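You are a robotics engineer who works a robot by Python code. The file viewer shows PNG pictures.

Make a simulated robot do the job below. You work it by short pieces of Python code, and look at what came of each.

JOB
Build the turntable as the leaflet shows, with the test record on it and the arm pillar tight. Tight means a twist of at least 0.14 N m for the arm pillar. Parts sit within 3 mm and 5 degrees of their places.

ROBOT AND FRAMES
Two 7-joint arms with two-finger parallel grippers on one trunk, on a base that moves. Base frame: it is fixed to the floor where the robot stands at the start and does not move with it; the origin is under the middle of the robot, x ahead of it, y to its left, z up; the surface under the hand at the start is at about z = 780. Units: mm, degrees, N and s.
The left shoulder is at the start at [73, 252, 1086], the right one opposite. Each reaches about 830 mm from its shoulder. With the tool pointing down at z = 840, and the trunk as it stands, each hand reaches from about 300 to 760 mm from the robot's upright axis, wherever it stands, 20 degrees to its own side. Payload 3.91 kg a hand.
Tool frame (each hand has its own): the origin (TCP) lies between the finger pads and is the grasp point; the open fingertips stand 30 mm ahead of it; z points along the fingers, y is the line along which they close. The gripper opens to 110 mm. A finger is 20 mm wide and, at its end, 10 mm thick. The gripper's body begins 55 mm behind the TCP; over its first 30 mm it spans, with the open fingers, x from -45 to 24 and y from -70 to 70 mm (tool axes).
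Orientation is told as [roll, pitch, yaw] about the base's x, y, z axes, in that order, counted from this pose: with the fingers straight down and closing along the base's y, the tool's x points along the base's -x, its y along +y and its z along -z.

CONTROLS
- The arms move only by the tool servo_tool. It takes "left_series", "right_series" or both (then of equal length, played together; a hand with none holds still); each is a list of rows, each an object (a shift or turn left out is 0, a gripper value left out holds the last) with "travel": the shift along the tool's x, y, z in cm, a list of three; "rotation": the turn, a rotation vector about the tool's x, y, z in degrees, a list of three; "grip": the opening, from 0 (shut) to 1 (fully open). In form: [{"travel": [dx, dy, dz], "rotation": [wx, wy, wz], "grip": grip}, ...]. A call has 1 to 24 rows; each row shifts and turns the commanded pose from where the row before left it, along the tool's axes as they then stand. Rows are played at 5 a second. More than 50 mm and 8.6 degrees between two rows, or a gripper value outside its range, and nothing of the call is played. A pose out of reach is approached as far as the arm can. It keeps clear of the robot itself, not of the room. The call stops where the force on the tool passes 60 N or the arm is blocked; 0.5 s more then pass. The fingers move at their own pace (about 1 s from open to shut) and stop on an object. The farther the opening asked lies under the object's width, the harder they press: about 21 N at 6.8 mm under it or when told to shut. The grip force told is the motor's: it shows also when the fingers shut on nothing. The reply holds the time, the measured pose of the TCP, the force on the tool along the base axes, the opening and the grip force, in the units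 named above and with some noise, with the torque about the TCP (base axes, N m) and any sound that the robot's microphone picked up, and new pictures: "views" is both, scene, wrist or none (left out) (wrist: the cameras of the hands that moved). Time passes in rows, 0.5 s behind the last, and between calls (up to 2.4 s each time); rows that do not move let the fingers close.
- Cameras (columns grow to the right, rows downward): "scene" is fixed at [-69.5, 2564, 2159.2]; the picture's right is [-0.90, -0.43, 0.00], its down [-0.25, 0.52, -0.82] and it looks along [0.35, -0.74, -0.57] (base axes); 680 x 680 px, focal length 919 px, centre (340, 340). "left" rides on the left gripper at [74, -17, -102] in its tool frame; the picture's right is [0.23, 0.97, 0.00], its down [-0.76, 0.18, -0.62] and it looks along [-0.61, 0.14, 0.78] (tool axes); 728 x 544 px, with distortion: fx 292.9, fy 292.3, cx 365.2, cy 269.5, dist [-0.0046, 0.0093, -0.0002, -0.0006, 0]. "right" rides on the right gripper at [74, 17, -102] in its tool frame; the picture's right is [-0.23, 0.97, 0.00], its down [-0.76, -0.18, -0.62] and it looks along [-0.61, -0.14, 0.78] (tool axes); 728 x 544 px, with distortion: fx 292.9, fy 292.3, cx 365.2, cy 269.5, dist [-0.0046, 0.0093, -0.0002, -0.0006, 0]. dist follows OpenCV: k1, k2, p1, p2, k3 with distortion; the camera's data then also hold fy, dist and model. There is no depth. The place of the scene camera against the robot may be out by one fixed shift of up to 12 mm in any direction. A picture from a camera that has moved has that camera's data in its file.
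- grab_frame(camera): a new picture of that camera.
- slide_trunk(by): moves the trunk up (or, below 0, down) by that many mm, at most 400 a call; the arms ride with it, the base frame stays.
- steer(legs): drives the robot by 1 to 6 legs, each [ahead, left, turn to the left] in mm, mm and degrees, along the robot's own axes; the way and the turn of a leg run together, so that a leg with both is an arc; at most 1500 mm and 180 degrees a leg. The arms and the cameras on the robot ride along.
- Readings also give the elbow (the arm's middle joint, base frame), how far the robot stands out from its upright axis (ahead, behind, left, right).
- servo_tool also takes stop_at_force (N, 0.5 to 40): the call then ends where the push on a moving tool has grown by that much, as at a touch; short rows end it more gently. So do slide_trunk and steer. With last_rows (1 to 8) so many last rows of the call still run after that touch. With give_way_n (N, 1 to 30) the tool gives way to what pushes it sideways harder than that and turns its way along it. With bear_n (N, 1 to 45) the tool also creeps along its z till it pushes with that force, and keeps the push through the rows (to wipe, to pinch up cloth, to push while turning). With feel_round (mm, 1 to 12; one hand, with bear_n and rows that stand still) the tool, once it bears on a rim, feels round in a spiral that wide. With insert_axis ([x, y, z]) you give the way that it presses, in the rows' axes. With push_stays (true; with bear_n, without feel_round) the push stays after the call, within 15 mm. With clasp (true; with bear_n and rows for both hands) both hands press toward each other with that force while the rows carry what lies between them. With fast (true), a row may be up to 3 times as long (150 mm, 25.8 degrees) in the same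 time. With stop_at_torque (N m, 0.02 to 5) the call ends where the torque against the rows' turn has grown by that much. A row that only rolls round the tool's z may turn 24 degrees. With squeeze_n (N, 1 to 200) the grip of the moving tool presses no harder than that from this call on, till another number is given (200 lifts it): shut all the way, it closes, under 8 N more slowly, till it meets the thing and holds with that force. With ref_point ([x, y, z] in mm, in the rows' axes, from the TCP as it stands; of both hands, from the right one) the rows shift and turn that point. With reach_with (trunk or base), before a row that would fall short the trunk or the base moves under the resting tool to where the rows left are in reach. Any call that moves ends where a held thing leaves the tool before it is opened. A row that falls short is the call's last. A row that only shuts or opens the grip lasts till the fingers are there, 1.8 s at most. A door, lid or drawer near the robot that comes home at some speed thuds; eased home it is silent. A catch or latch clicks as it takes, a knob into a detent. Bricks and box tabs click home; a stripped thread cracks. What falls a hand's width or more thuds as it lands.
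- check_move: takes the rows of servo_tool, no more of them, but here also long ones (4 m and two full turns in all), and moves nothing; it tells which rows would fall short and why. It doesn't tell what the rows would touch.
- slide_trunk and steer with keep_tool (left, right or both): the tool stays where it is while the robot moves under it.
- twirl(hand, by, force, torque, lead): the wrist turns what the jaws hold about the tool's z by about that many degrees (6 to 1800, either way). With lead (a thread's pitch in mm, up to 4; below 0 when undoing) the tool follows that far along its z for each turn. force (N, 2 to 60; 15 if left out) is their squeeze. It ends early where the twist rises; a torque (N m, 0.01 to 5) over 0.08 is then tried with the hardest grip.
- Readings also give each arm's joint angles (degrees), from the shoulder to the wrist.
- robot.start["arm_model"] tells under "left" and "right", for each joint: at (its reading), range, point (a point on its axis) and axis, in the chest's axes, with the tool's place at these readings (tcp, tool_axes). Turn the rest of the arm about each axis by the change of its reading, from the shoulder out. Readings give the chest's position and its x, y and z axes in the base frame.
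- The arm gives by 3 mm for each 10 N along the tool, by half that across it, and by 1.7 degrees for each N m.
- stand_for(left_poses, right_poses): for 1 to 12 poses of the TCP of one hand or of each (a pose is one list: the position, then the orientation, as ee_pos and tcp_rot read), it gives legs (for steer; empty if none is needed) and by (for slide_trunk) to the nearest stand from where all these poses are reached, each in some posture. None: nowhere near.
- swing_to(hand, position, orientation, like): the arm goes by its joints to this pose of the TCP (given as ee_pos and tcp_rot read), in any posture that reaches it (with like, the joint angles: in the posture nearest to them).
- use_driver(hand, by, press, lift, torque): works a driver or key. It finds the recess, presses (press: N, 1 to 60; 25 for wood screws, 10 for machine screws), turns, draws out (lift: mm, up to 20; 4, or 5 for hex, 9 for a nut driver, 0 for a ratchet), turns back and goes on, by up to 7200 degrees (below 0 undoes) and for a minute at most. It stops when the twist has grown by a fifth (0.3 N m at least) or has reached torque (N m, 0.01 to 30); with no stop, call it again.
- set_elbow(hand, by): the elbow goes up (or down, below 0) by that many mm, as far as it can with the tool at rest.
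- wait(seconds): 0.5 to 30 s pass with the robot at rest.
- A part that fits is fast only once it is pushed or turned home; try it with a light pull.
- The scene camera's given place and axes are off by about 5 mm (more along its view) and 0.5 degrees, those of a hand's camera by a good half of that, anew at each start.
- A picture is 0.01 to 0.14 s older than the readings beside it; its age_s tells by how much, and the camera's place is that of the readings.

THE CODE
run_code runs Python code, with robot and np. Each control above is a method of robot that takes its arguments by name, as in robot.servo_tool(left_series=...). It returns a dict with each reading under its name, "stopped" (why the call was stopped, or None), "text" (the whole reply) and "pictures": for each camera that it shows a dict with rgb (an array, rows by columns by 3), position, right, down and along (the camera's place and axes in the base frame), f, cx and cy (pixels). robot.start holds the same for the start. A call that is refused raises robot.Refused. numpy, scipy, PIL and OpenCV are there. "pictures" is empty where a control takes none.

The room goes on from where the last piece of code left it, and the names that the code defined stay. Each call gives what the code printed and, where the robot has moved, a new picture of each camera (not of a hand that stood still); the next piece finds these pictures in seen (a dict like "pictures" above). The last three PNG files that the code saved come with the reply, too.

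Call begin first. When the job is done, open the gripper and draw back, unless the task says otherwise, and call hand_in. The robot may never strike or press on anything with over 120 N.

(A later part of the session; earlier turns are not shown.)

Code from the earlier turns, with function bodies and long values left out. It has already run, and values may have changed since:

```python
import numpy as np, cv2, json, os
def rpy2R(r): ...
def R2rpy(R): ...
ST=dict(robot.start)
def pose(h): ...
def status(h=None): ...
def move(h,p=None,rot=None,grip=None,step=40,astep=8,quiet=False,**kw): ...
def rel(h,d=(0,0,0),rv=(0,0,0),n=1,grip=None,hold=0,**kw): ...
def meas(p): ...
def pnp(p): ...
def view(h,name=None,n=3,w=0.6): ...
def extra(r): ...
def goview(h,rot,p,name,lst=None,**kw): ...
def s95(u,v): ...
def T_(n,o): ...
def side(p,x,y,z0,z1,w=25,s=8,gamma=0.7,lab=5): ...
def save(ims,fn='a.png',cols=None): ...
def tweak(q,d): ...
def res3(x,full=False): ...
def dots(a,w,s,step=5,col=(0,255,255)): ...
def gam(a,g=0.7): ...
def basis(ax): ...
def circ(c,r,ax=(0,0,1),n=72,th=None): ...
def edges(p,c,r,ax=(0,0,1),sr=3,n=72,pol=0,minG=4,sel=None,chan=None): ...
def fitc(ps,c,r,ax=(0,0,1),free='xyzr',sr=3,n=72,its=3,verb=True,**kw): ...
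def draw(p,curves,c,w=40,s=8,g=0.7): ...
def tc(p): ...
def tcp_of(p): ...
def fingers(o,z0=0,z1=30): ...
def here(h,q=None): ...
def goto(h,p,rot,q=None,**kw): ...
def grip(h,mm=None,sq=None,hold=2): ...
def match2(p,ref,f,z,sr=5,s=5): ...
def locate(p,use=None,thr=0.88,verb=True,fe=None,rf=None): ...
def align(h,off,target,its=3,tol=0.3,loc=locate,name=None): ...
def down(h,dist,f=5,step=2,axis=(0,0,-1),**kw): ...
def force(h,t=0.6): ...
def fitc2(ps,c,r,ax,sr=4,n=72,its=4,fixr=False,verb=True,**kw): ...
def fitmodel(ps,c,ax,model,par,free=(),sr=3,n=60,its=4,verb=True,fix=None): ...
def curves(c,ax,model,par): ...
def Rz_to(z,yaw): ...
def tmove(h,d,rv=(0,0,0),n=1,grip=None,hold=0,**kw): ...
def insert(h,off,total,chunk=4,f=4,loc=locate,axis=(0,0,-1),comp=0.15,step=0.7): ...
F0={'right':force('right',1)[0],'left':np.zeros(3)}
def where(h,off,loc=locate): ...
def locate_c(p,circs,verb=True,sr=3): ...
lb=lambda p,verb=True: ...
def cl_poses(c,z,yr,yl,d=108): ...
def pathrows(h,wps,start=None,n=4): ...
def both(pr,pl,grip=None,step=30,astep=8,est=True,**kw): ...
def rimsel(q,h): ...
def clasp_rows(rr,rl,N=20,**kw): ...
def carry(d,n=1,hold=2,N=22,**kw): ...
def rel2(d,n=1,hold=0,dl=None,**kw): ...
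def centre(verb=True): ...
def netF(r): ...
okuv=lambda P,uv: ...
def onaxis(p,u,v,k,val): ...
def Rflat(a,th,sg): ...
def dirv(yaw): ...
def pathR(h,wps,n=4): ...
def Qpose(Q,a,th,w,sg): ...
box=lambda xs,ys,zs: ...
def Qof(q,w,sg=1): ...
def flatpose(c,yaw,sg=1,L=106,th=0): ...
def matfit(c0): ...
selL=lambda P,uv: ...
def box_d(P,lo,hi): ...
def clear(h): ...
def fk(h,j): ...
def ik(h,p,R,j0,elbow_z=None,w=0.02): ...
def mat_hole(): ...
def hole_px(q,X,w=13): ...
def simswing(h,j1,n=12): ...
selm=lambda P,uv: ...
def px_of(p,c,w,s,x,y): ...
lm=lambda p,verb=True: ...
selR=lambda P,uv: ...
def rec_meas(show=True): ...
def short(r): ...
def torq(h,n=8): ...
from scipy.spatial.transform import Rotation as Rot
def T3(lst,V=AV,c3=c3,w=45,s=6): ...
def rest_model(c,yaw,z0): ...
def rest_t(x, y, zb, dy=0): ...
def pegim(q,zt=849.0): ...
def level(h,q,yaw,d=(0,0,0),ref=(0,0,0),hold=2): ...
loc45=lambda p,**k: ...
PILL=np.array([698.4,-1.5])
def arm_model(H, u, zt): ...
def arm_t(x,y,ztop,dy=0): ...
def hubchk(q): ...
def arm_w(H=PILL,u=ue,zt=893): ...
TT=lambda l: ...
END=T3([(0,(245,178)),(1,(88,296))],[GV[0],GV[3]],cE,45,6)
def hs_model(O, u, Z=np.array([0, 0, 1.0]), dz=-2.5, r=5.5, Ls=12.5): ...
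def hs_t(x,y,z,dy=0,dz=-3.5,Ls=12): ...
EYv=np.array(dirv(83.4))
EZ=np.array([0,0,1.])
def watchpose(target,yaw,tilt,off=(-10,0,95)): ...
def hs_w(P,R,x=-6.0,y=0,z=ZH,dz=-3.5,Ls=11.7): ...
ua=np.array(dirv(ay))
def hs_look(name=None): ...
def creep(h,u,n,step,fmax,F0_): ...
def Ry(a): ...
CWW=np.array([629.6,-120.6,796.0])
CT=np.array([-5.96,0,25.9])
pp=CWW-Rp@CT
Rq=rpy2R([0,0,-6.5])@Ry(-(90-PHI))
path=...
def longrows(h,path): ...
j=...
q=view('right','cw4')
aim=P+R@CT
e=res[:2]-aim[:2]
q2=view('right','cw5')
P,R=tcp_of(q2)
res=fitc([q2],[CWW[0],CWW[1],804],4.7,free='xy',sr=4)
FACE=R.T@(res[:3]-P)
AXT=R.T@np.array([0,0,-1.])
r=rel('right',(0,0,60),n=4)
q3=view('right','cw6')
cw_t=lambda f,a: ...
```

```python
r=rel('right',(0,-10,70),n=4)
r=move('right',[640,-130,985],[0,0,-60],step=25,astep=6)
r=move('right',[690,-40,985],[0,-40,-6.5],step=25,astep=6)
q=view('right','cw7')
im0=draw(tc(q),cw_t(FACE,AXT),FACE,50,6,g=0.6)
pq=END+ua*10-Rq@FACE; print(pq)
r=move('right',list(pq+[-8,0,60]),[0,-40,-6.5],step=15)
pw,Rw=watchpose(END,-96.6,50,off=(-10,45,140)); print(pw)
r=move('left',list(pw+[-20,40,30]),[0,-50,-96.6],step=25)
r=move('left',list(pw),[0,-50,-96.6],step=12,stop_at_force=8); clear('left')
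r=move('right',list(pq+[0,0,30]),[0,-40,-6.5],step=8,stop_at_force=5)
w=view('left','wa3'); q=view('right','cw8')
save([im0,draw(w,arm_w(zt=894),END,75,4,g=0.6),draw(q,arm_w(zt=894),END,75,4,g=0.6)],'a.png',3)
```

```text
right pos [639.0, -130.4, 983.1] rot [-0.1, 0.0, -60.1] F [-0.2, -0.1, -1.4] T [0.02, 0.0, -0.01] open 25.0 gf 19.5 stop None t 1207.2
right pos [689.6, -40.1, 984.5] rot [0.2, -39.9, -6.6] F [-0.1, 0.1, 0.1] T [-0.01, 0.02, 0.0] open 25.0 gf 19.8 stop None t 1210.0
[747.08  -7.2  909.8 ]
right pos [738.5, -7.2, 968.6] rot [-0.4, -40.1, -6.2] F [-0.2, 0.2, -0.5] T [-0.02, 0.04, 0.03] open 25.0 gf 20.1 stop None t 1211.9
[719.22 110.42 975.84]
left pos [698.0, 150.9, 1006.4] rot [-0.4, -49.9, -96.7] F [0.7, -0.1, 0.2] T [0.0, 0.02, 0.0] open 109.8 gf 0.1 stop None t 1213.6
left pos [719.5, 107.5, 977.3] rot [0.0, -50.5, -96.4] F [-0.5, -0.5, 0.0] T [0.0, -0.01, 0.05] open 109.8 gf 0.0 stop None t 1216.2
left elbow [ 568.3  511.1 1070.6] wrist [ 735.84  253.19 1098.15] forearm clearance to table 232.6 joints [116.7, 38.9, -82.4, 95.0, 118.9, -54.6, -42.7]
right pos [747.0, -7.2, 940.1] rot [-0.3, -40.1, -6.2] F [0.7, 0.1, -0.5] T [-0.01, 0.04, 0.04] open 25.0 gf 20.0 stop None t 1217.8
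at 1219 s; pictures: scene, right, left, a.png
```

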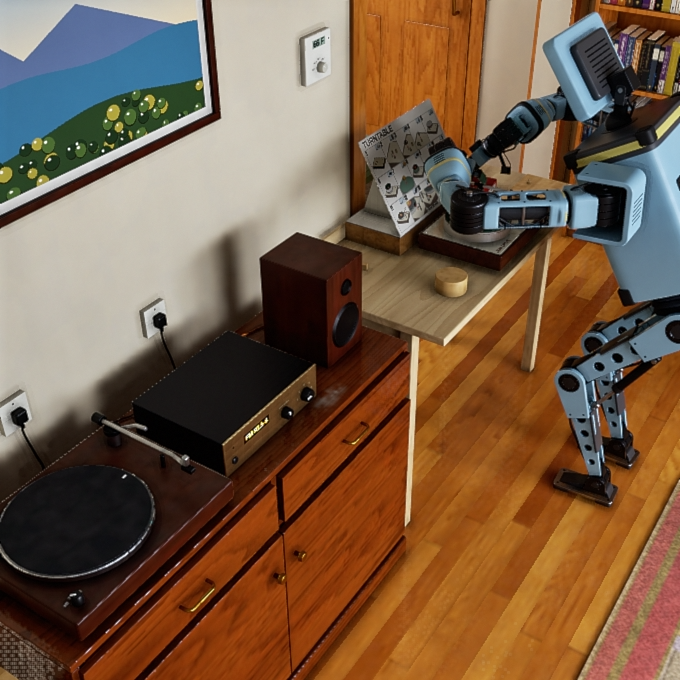

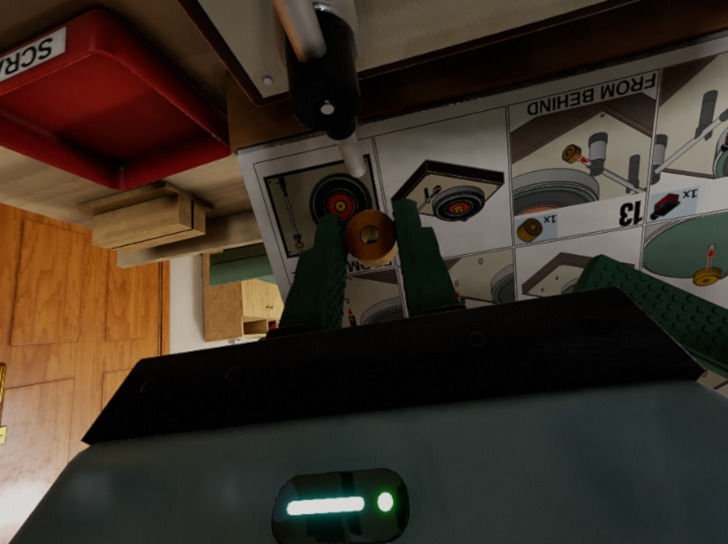

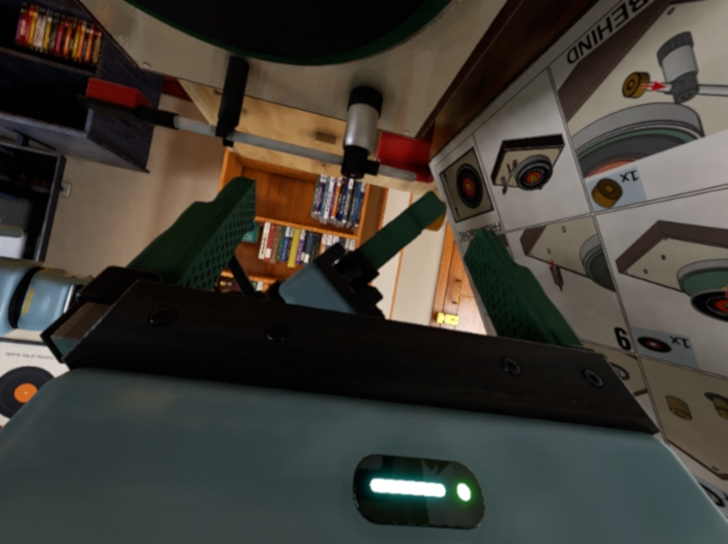

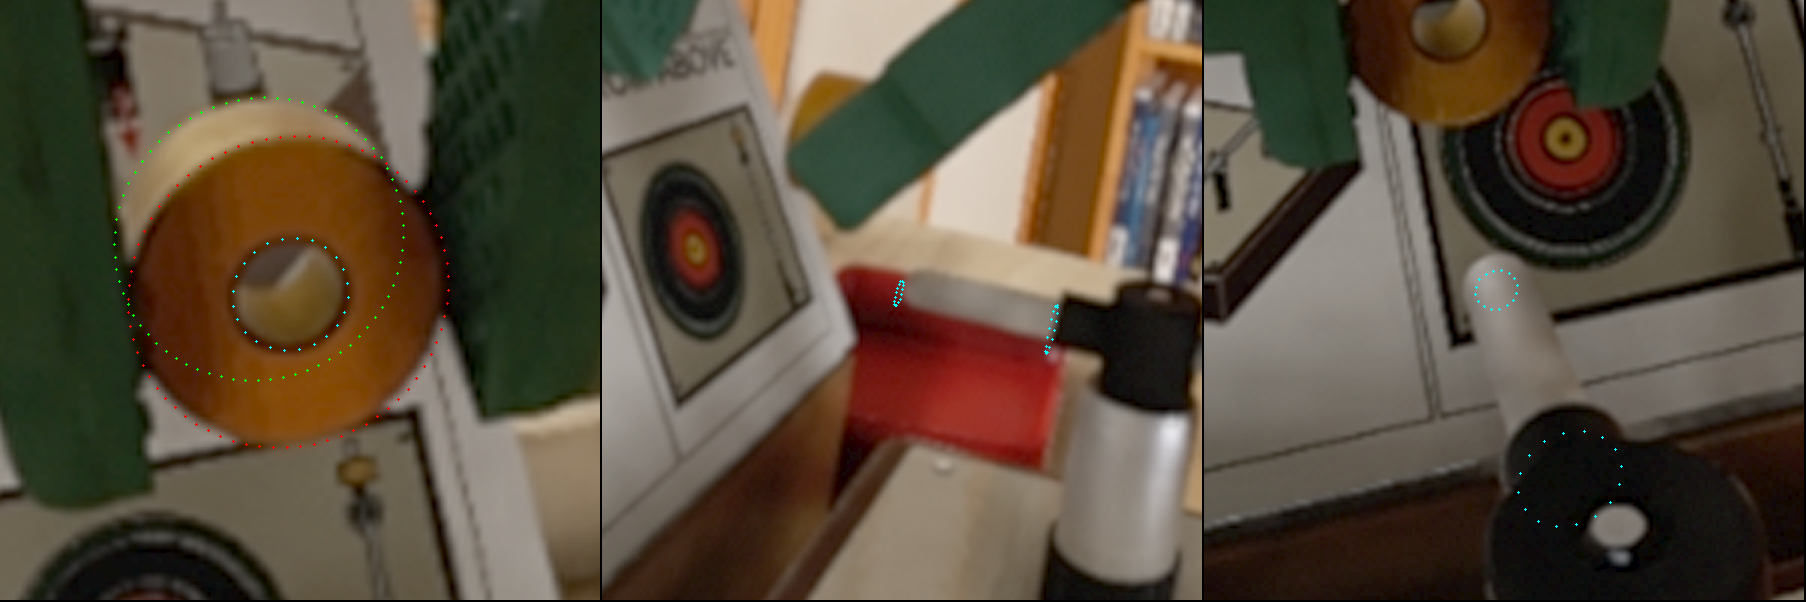

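```python
P,R=tcp_of(q); Fw=P+R@FACE; tgt=np.array([END[0],END[1],894.8])+ua*7; print(Fw,tgt)
rv=np.degrees(Rot.from_matrix(Rq@R.T).as_rotvec())
r=rel('right',tuple(tgt-Fw),rv=tuple(rv),n=8,hold=3,ref_point=[float(v) for v in FACE],stop_at_force=4); status('right')
def cw_look(name=None,wl=True):
    q=view('right',name); P,R=tcp_of(q); Fw=P+R@FACE; a=R@AXT; print('face',np.round(Fw,2),'axis',np.round(a,3))
    cs=[circ(Fw,4.7,a,24),np.vstack([circ(Fw-a*s_,4,a,24) for s_ in (9,18,27)])]
    ims=[draw(q,cs,Fw-a*8,36,12,g=0.6),draw(q,[],Fw-a*8,36,12,g=0.6)]
    save(ims,'a.png',2)
    if wl:
        w=view('left','wl'); save([draw(w,[np.linspace(Fw-a*45,Fw+a*25,50),circ(Fw,13,a),circ(Fw+a*16,13,a)],Fw-a*10,55,8,g=0.6)],'b.png')
    return q,Fw
q,Fw=cw_look('cw9')
```

```text
[760.81  -8.96 923.91] [757.81  -8.47 894.8 ]
right pos [745.8, -7.6, 910.6] rot [0.3, -39.7, -6.5] F [0.3, 0.5, -0.3] T [0.03, 0.01, 0.0] open 25.0 gf 19.5 stop None t 1221.5
face [759.19  -8.93 894.49] axis [ 0.99 -0.11 -0.01]
at 1223 s; pictures: scene, right, a.png, b.png
```

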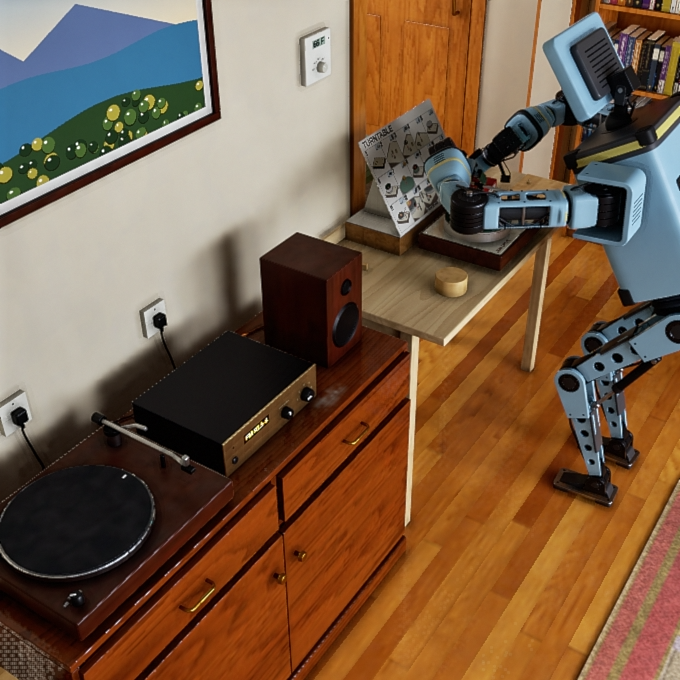

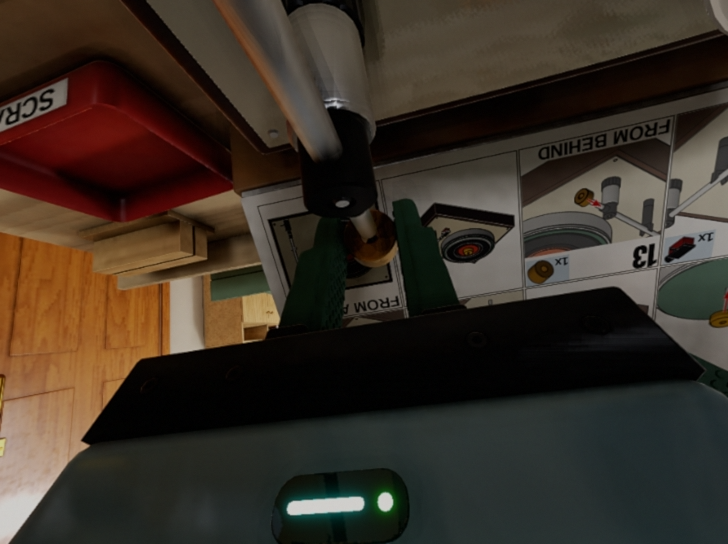

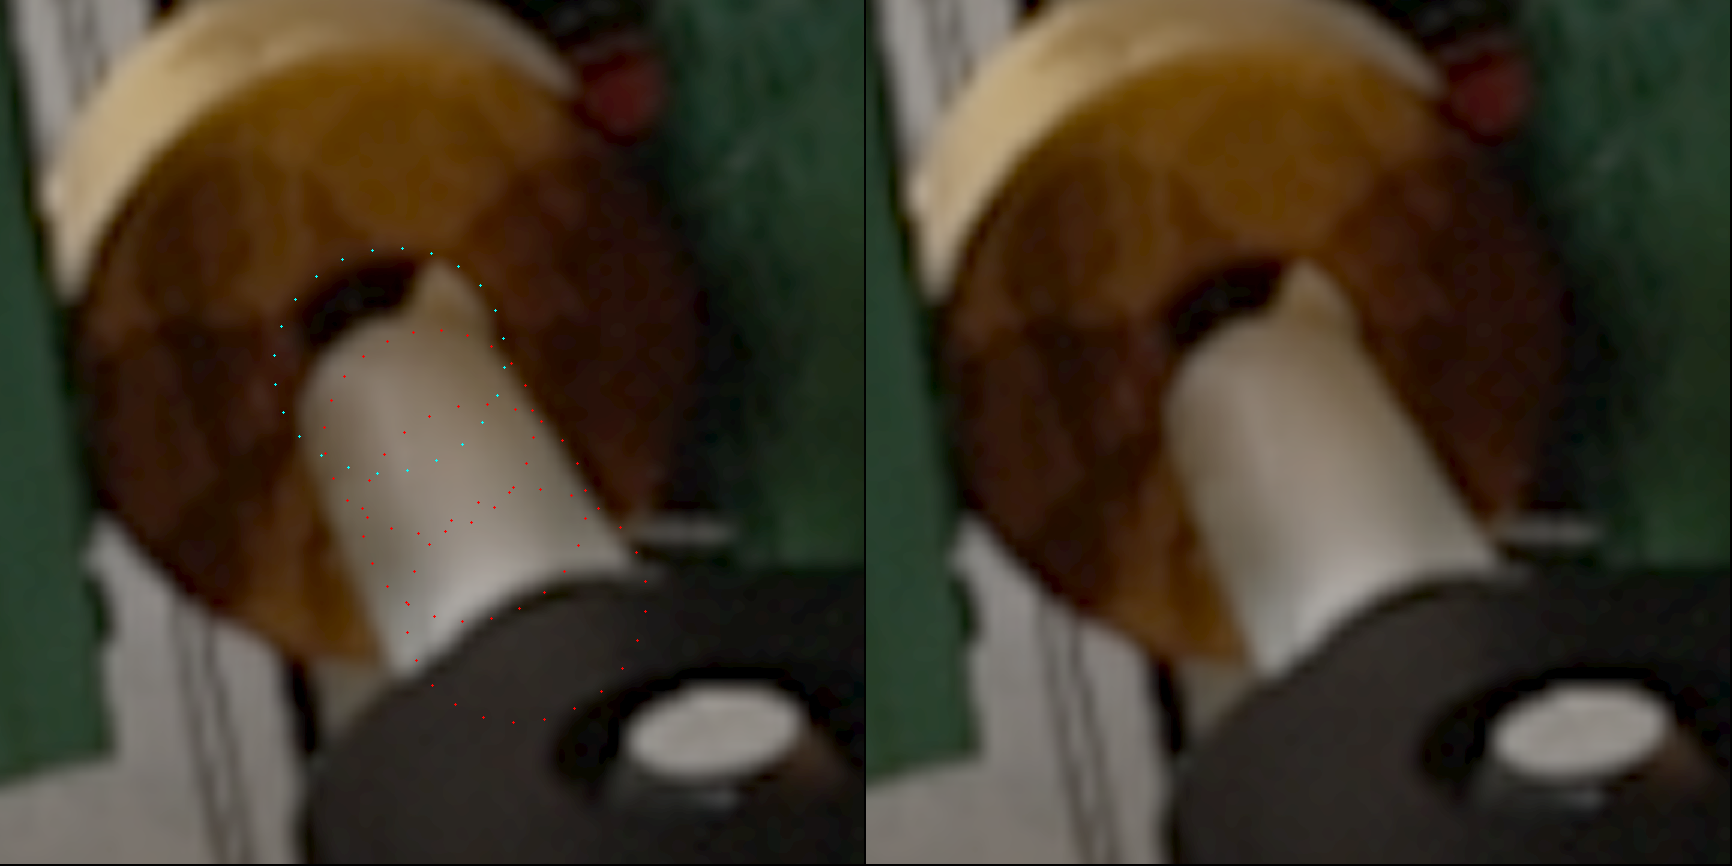

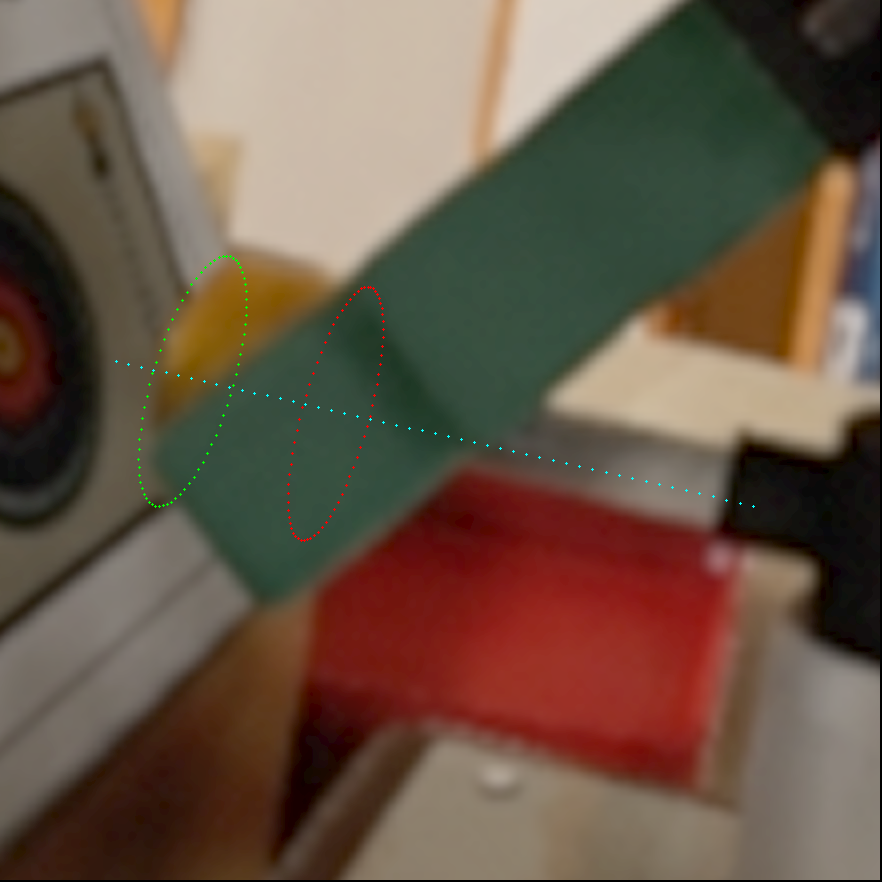

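```python
r=rel('right',tuple(-ua*6+EYv*0.55+EZ*0.25),n=6,hold=3,stop_at_force=4); status('right')
def cw_look(name=None,gap=2.3):
    q=view('right',name); P,R=tcp_of(q); Fw=P+R@FACE; a=R@AXT; print('face',np.round(Fw,2),'axis',np.round(a,3))
    cs=[circ(Fw,4.7,a,24),np.vstack([circ(Fw-a*s_,4.1,a,24) for s_ in (gap+1.5,18)])]
    ims=[draw(q,cs,Fw-a*6,32,12,g=0.6),draw(q,[],Fw-a*6,32,12,g=0.6)]
    save(ims,'a.png',2)
    w=view('left','wl'); save([draw(w,[np.linspace(Fw-a*45,Fw+a*25,50),circ(Fw,13,a),circ(Fw+a*16,13,a)],Fw-a*10,55,8,g=0.6)],'b.png')
    return q,Fw
q,Fw=cw_look('cw10')
```

```text
right pos [738.6, -5.2, 911.6] rot [0.3, -39.7, -6.5] F [0.6, 0.3, -0.6] T [0.0, -0.04, -0.01] open 25.0 gf 19.4 stop None t 1224.7
face [752.07  -6.98 895.17] axis [ 0.99 -0.11 -0.01]
at 1226 s; pictures: scene, right, a.png, b.png
```

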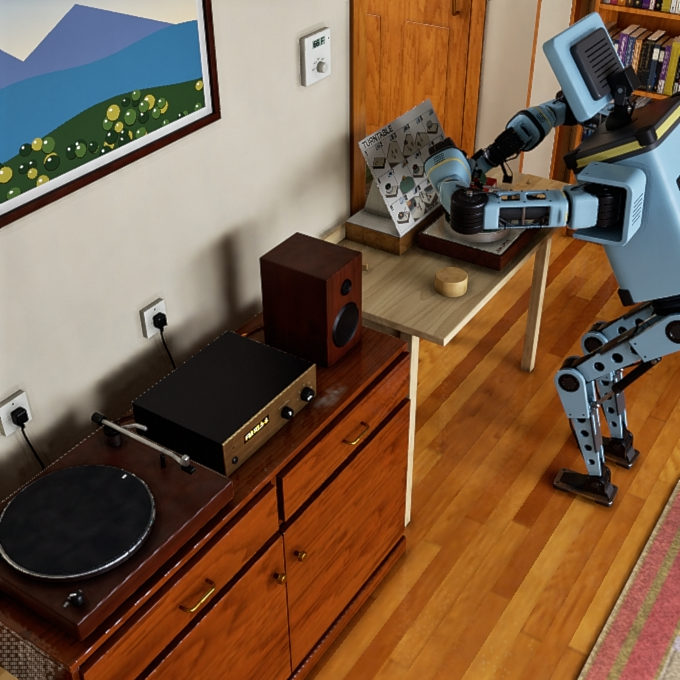

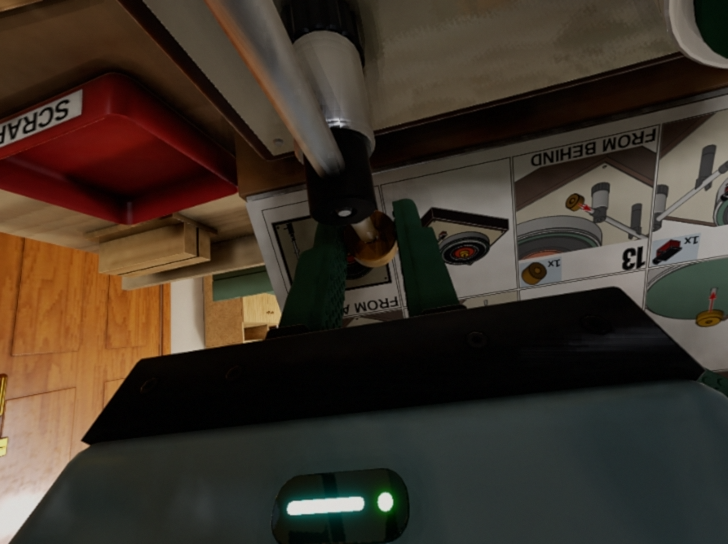

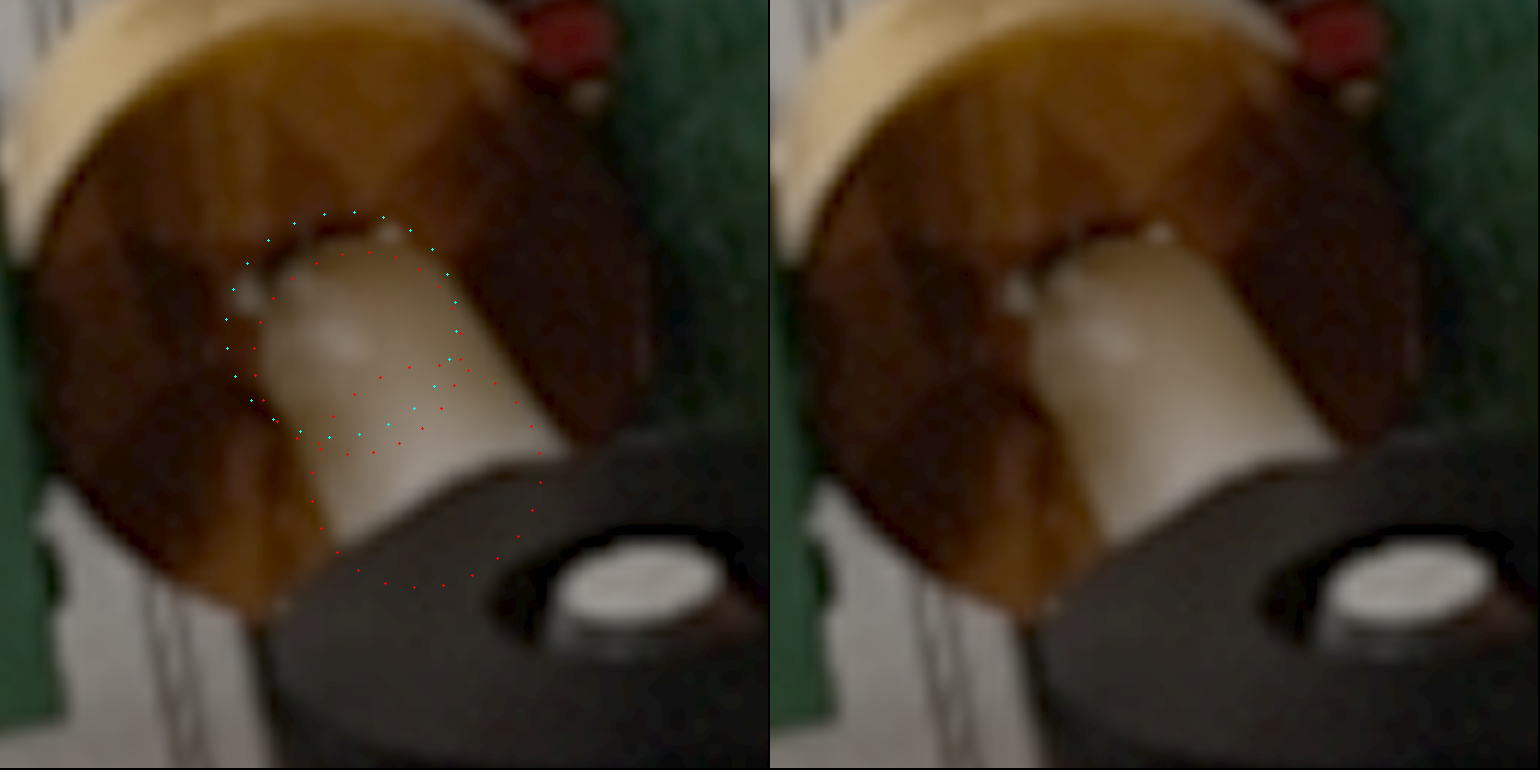

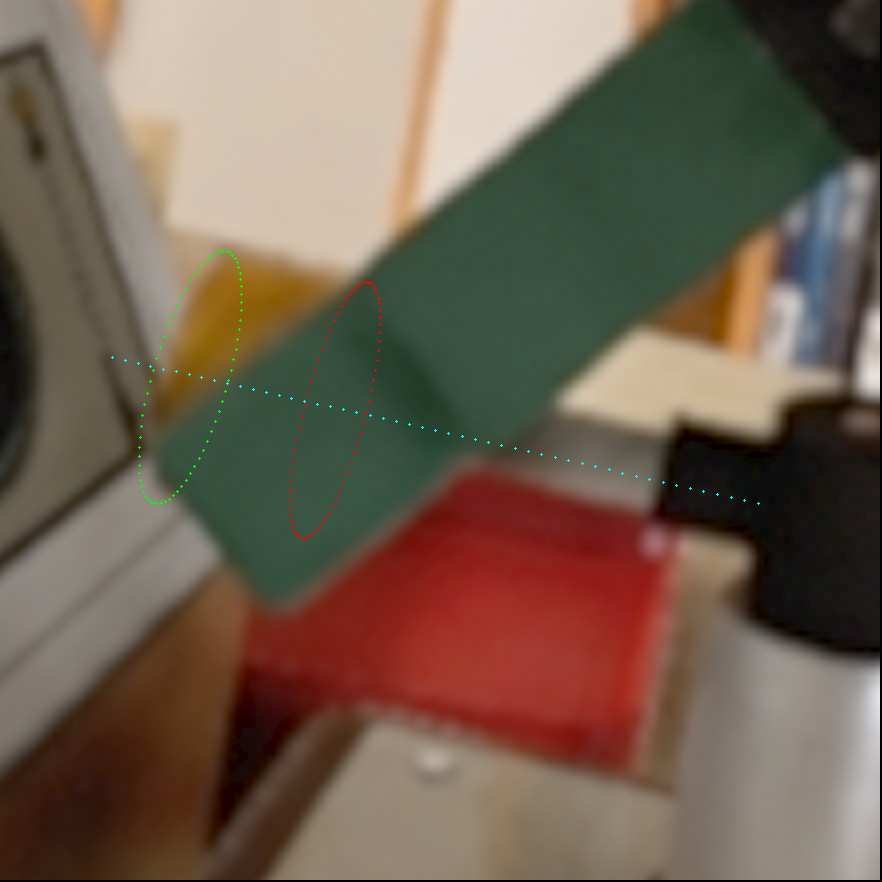

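```python
F0['right']=force('right',1)[0]; print(F0['right'])
r=rel('right',tuple(-ua*0.7-EYv*0.25+EZ*0.3),n=2,hold=2,stop_at_force=4)
r=down('right',9.8,f=4,step=0.7,axis=tuple(-ua)); print(force('right',0.8))
q,Fw=cw_look('cw11')
print('face to hub axis',(Fw[:2]-PILL)@ua[:2])
```

```text
[ 0.14 -0.22 -0.6 ]
right pos [727.4, -4.3, 911.9] rot [0.3, -39.9, -6.6] F [0.2, 0.1, -0.1] T [0.02, -0.03, 0.0] open 25.0 gf 19.9 stop None t 1231.0
(array([ 0.11, -0.41,  0.18]), array([-0.01, -0.03,  0.01]))
face [741.23  -5.73 895.96] axis [ 0.99 -0.11 -0.  ]
face to hub axis 43.032679889537015
at 1233 s; pictures: scene, right, a.png, b.png
```

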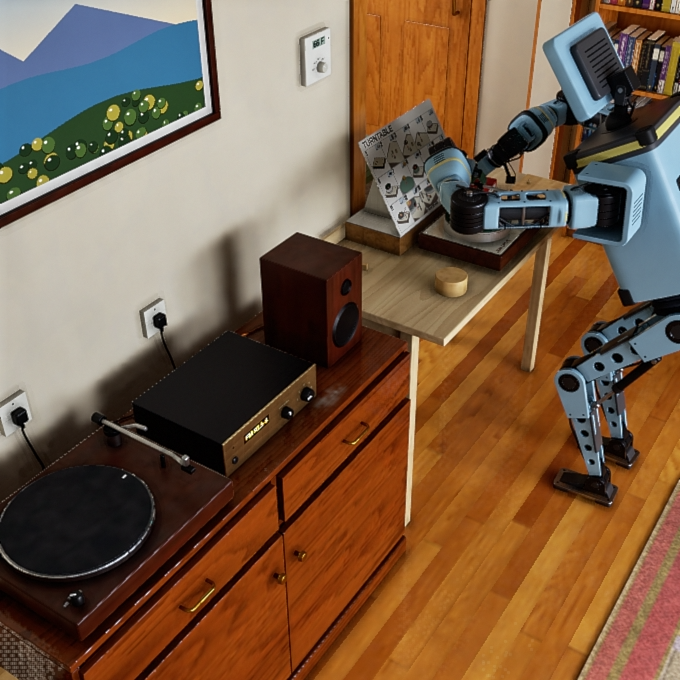

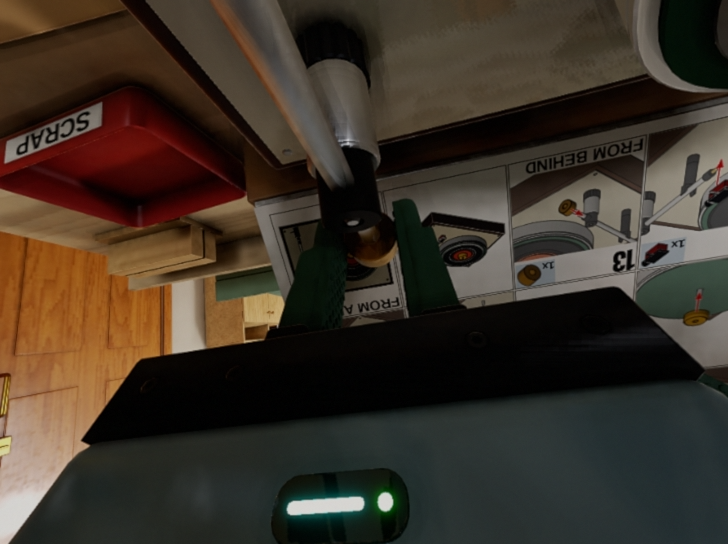

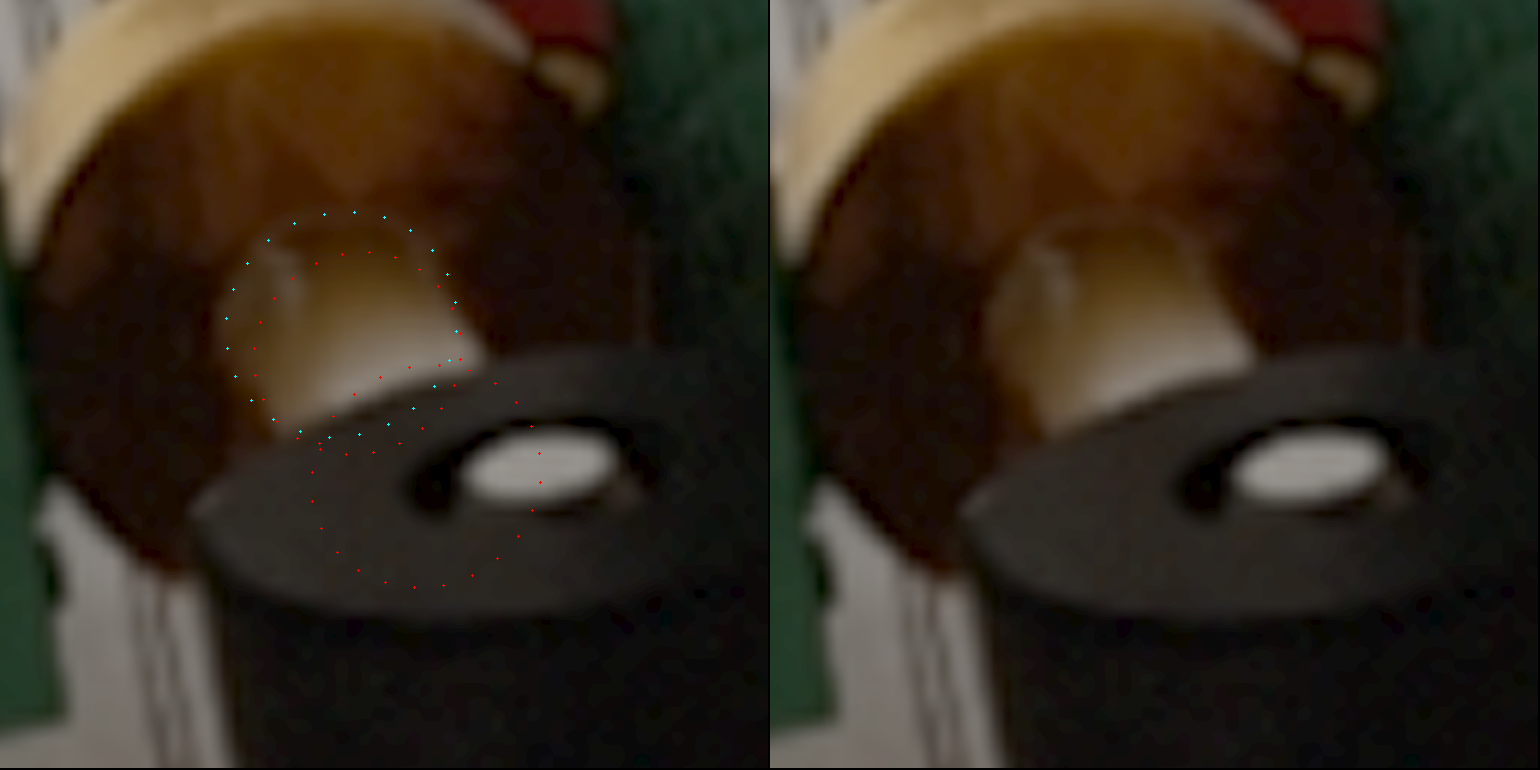

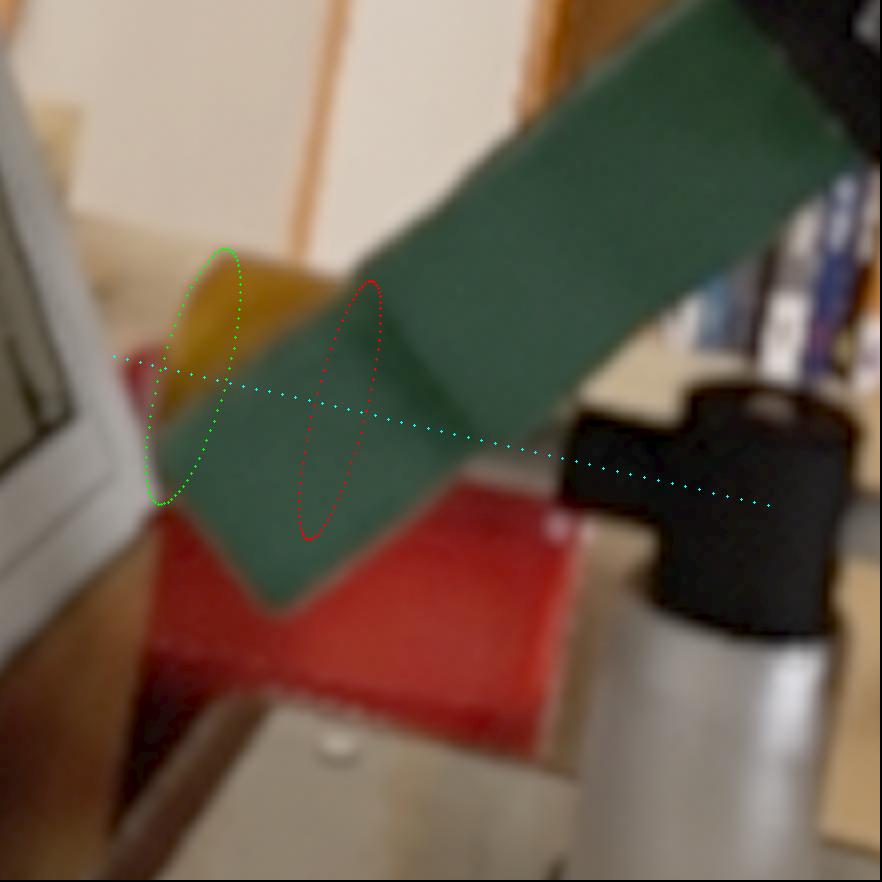

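```python
for i in range(7):
    F,T=force('right',0.6); F=F-F0['right']; lat=F-(F@ua)*ua
    if np.linalg.norm(lat)>1.2: r=rel('right',tuple(0.15*lat),n=1,hold=1)
    r=down('right',4.9,f=4,step=0.7,axis=tuple(-ua))
    F,T=force('right',0.6); P,R=tcp_of(view('right',n=1,w=0.5)); Fw=P+R@FACE
    print(i,'face from hub axis',round(float((Fw[:2]-PILL)@ua[:2]),1),np.round(Fw,1),np.round(F-F0['right'],1),T)
    if r['stopped'] or r.get('heard') or (F-F0['right'])@ua>3: break
q,Fw=cw_look('cw12')
```

```text
right pos [723.1, -3.8, 912.3] rot [0.2, -39.9, -6.5] F [0.6, 0.3, 0.1] T [-0.03, -0.03, -0.03] open 25.0 gf 20.4 stop None t 1236.0
0 face from hub axis 38.2 [736.4  -5.4 895.6] [-0.1  0.5  0.6] [-0.04 -0.05  0.02]
right pos [718.1, -1.5, 911.6] rot [0.2, -39.9, -6.5] F [0.8, -0.8, 1.1] T [-0.03, -0.04, 0.03] open 25.0 gf 19.2 stop None t 1239.6
1 face from hub axis 33.4 [731.8  -3.7 895.1] [ 0.1 -0.3  1.4] [-0.03  0.04 -0.02]
right pos [713.1, -3.2, 911.8] rot [0.3, -39.9, -6.6] F [0.0, 0.2, 1.1] T [0.01, -0.05, 0.04] open 25.0 gf 20.2 stop None t 1243.7
2 face from hub axis 29.3 [727.4  -5.3 895.4] [0.1 0.8 2.4] [ 0.01 -0.02  0.02]
right pos [708.2, -1.7, 911.6] rot [0.2, -39.9, -6.5] F [0.4, -0.1, -0.7] T [-0.04, -0.01, 0.01] open 25.0 gf 20.0 stop None t 1247.8
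3 face from hub axis 24.1 [722.4  -3.7 895.8] [-0.2  0.2  0.4] [ 0.02 -0.03 -0.02]
right pos [704.2, -2.1, 912.4] rot [0.2, -39.9, -6.5] F [0.7, -0.1, 0.7] T [0.0, 0.0, -0.01] open 25.0 gf 20.3 stop None t 1251.3
4 face from hub axis 19.4 [717.7  -3.  896.8] [ 0.  -0.1  0.8] [ 0.03 -0.04  0.  ]
  >> stopped in row 3 (right hand): the force on the tool changed by as much as was asked; the commanded pose now lies on the row's line, as far along as the tool got
right pos [704.1, -2.2, 912.4] rot [0.2, -39.9, -6.5] F [0.3, 0.2, 1.3] T [0.01, -0.04, -0.01] open 25.0 gf 19.8 stop stopped in row 3 (right hand): the force on the tool changed by as much as was asked; the commanded pose now lies on the row's line, as far along as the tool got t 1254.2
5 face from hub axis 19.4 [717.7  -3.2 896.8] [0.4 0.5 0.8] [-0.04 -0.05 -0.01]
face [717.72  -3.2  896.81] axis [ 0.99 -0.11 -0.  ]
at 1256 s; pictures: scene, right, a.png, b.png
```

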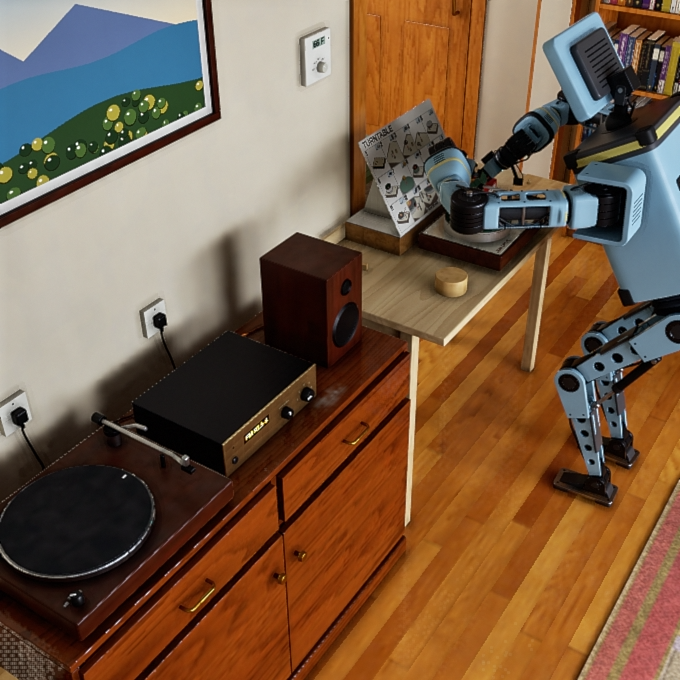

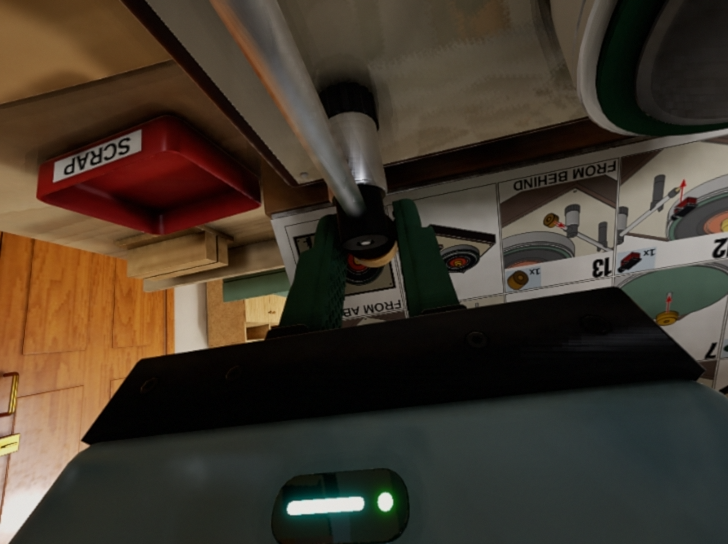

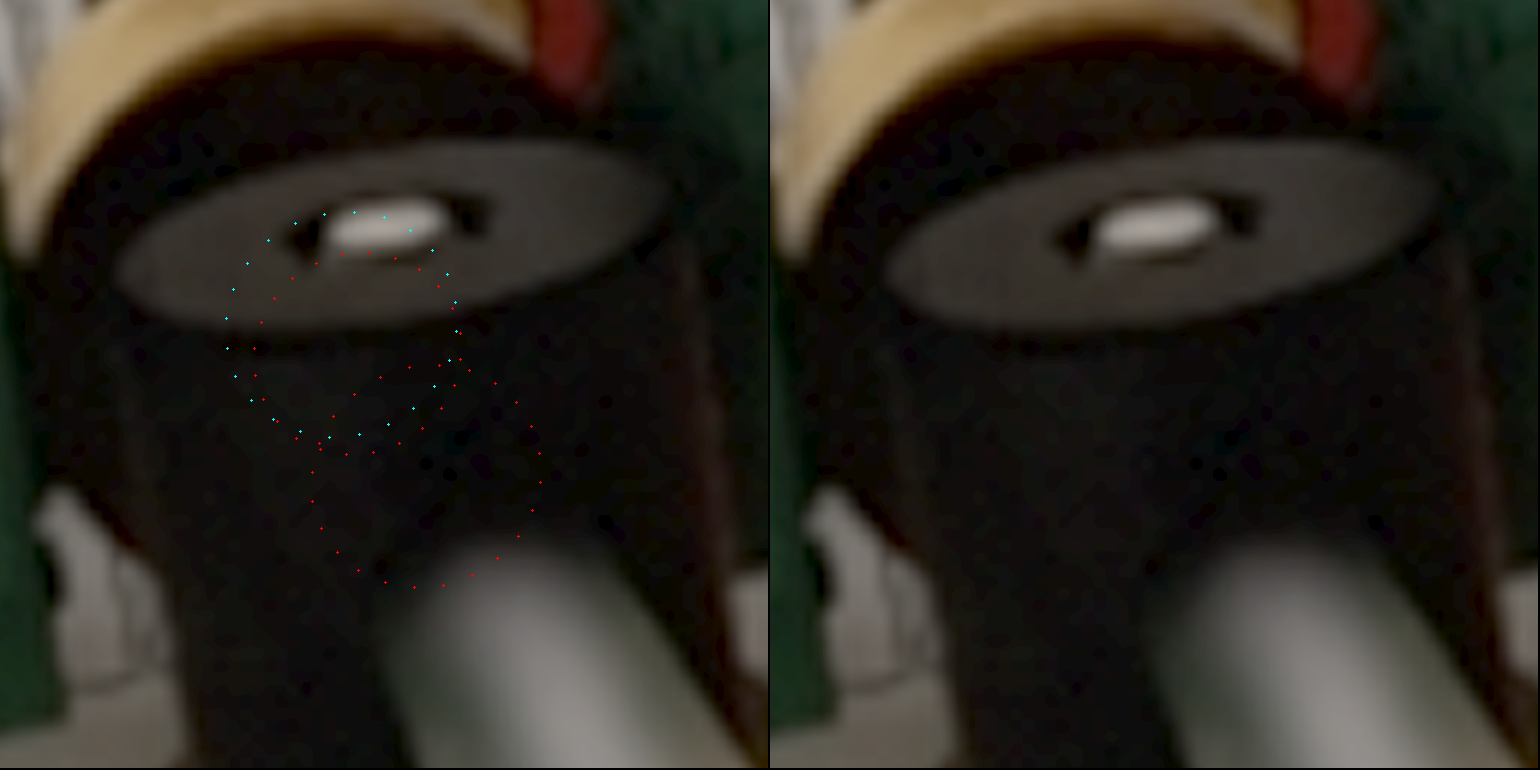

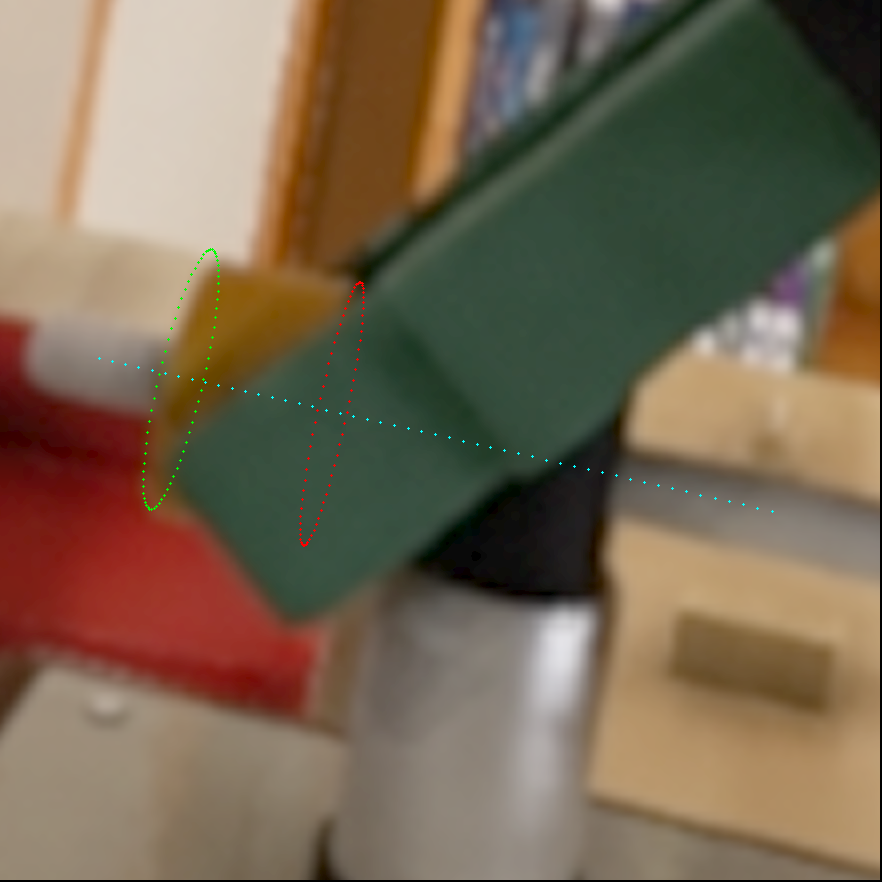

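```python
r=creep('right',-ua,6,0.7,7.5,F0['right'])
F,T=force('right',0.6); fa=(F-F0['right'])@ua
r=rel('right',tuple(ua*(fa*0.33)),n=3,hold=2); print(force('right',0.6))
w1=view('left','wl1')
r=creep('right',ua,3,0.8,2.5,F0['right'])
w2=view('left','wl2')
c=np.array([PILL[0],PILL[1],895])+ua*28
save([draw(x,[],c,45,9,g=0.6) for x in (w1,w2)],'a.png',2)
```

```text
0 pos [704.0, -2.2, 912.3] axial 2.7 F [ 2.6 -0.4  2.5] T [ 0.02 -0.07 -0.02]
1 pos [704.0, -2.2, 912.3] axial 2.8 F [ 2.7 -0.8  2.3] T [-0.04 -0.09 -0.01]
2 pos [704.0, -2.2, 912.3] axial 2.8 F [ 2.8 -0.4  0.8] T [ 0.   -0.08 -0.03]
3 pos [704.0, -2.2, 912.2] axial 5.6 F [ 5.6 -0.5  2.6] T [-0.04 -0.08 -0.01]
4 pos [703.9, -2.3, 912.3] axial 7.6 F [7.7 0.6 0.6] T [-0.01 -0.13 -0.04]
(array([ 1.6 , -1.7 ,  2.42]), array([-0.03, -0.06, -0.02]))
0 pos [704.2, -1.6, 912.3] axial -1.2 F [ 1.1 -1.1  2.8] T [-0.02 -0.07  0.04]
1 pos [704.2, -1.6, 912.2] axial -0.7 F [ 0.7 -0.4  3.2] T [-0.01 -0.05  0.01]
2 pos [705.5, -1.4, 910.8] axial 0.2 F [-0.3 -0.3  3.3] T [-0.01 -0.05  0.  ]
at 1271 s; pictures: scene, a.png
```

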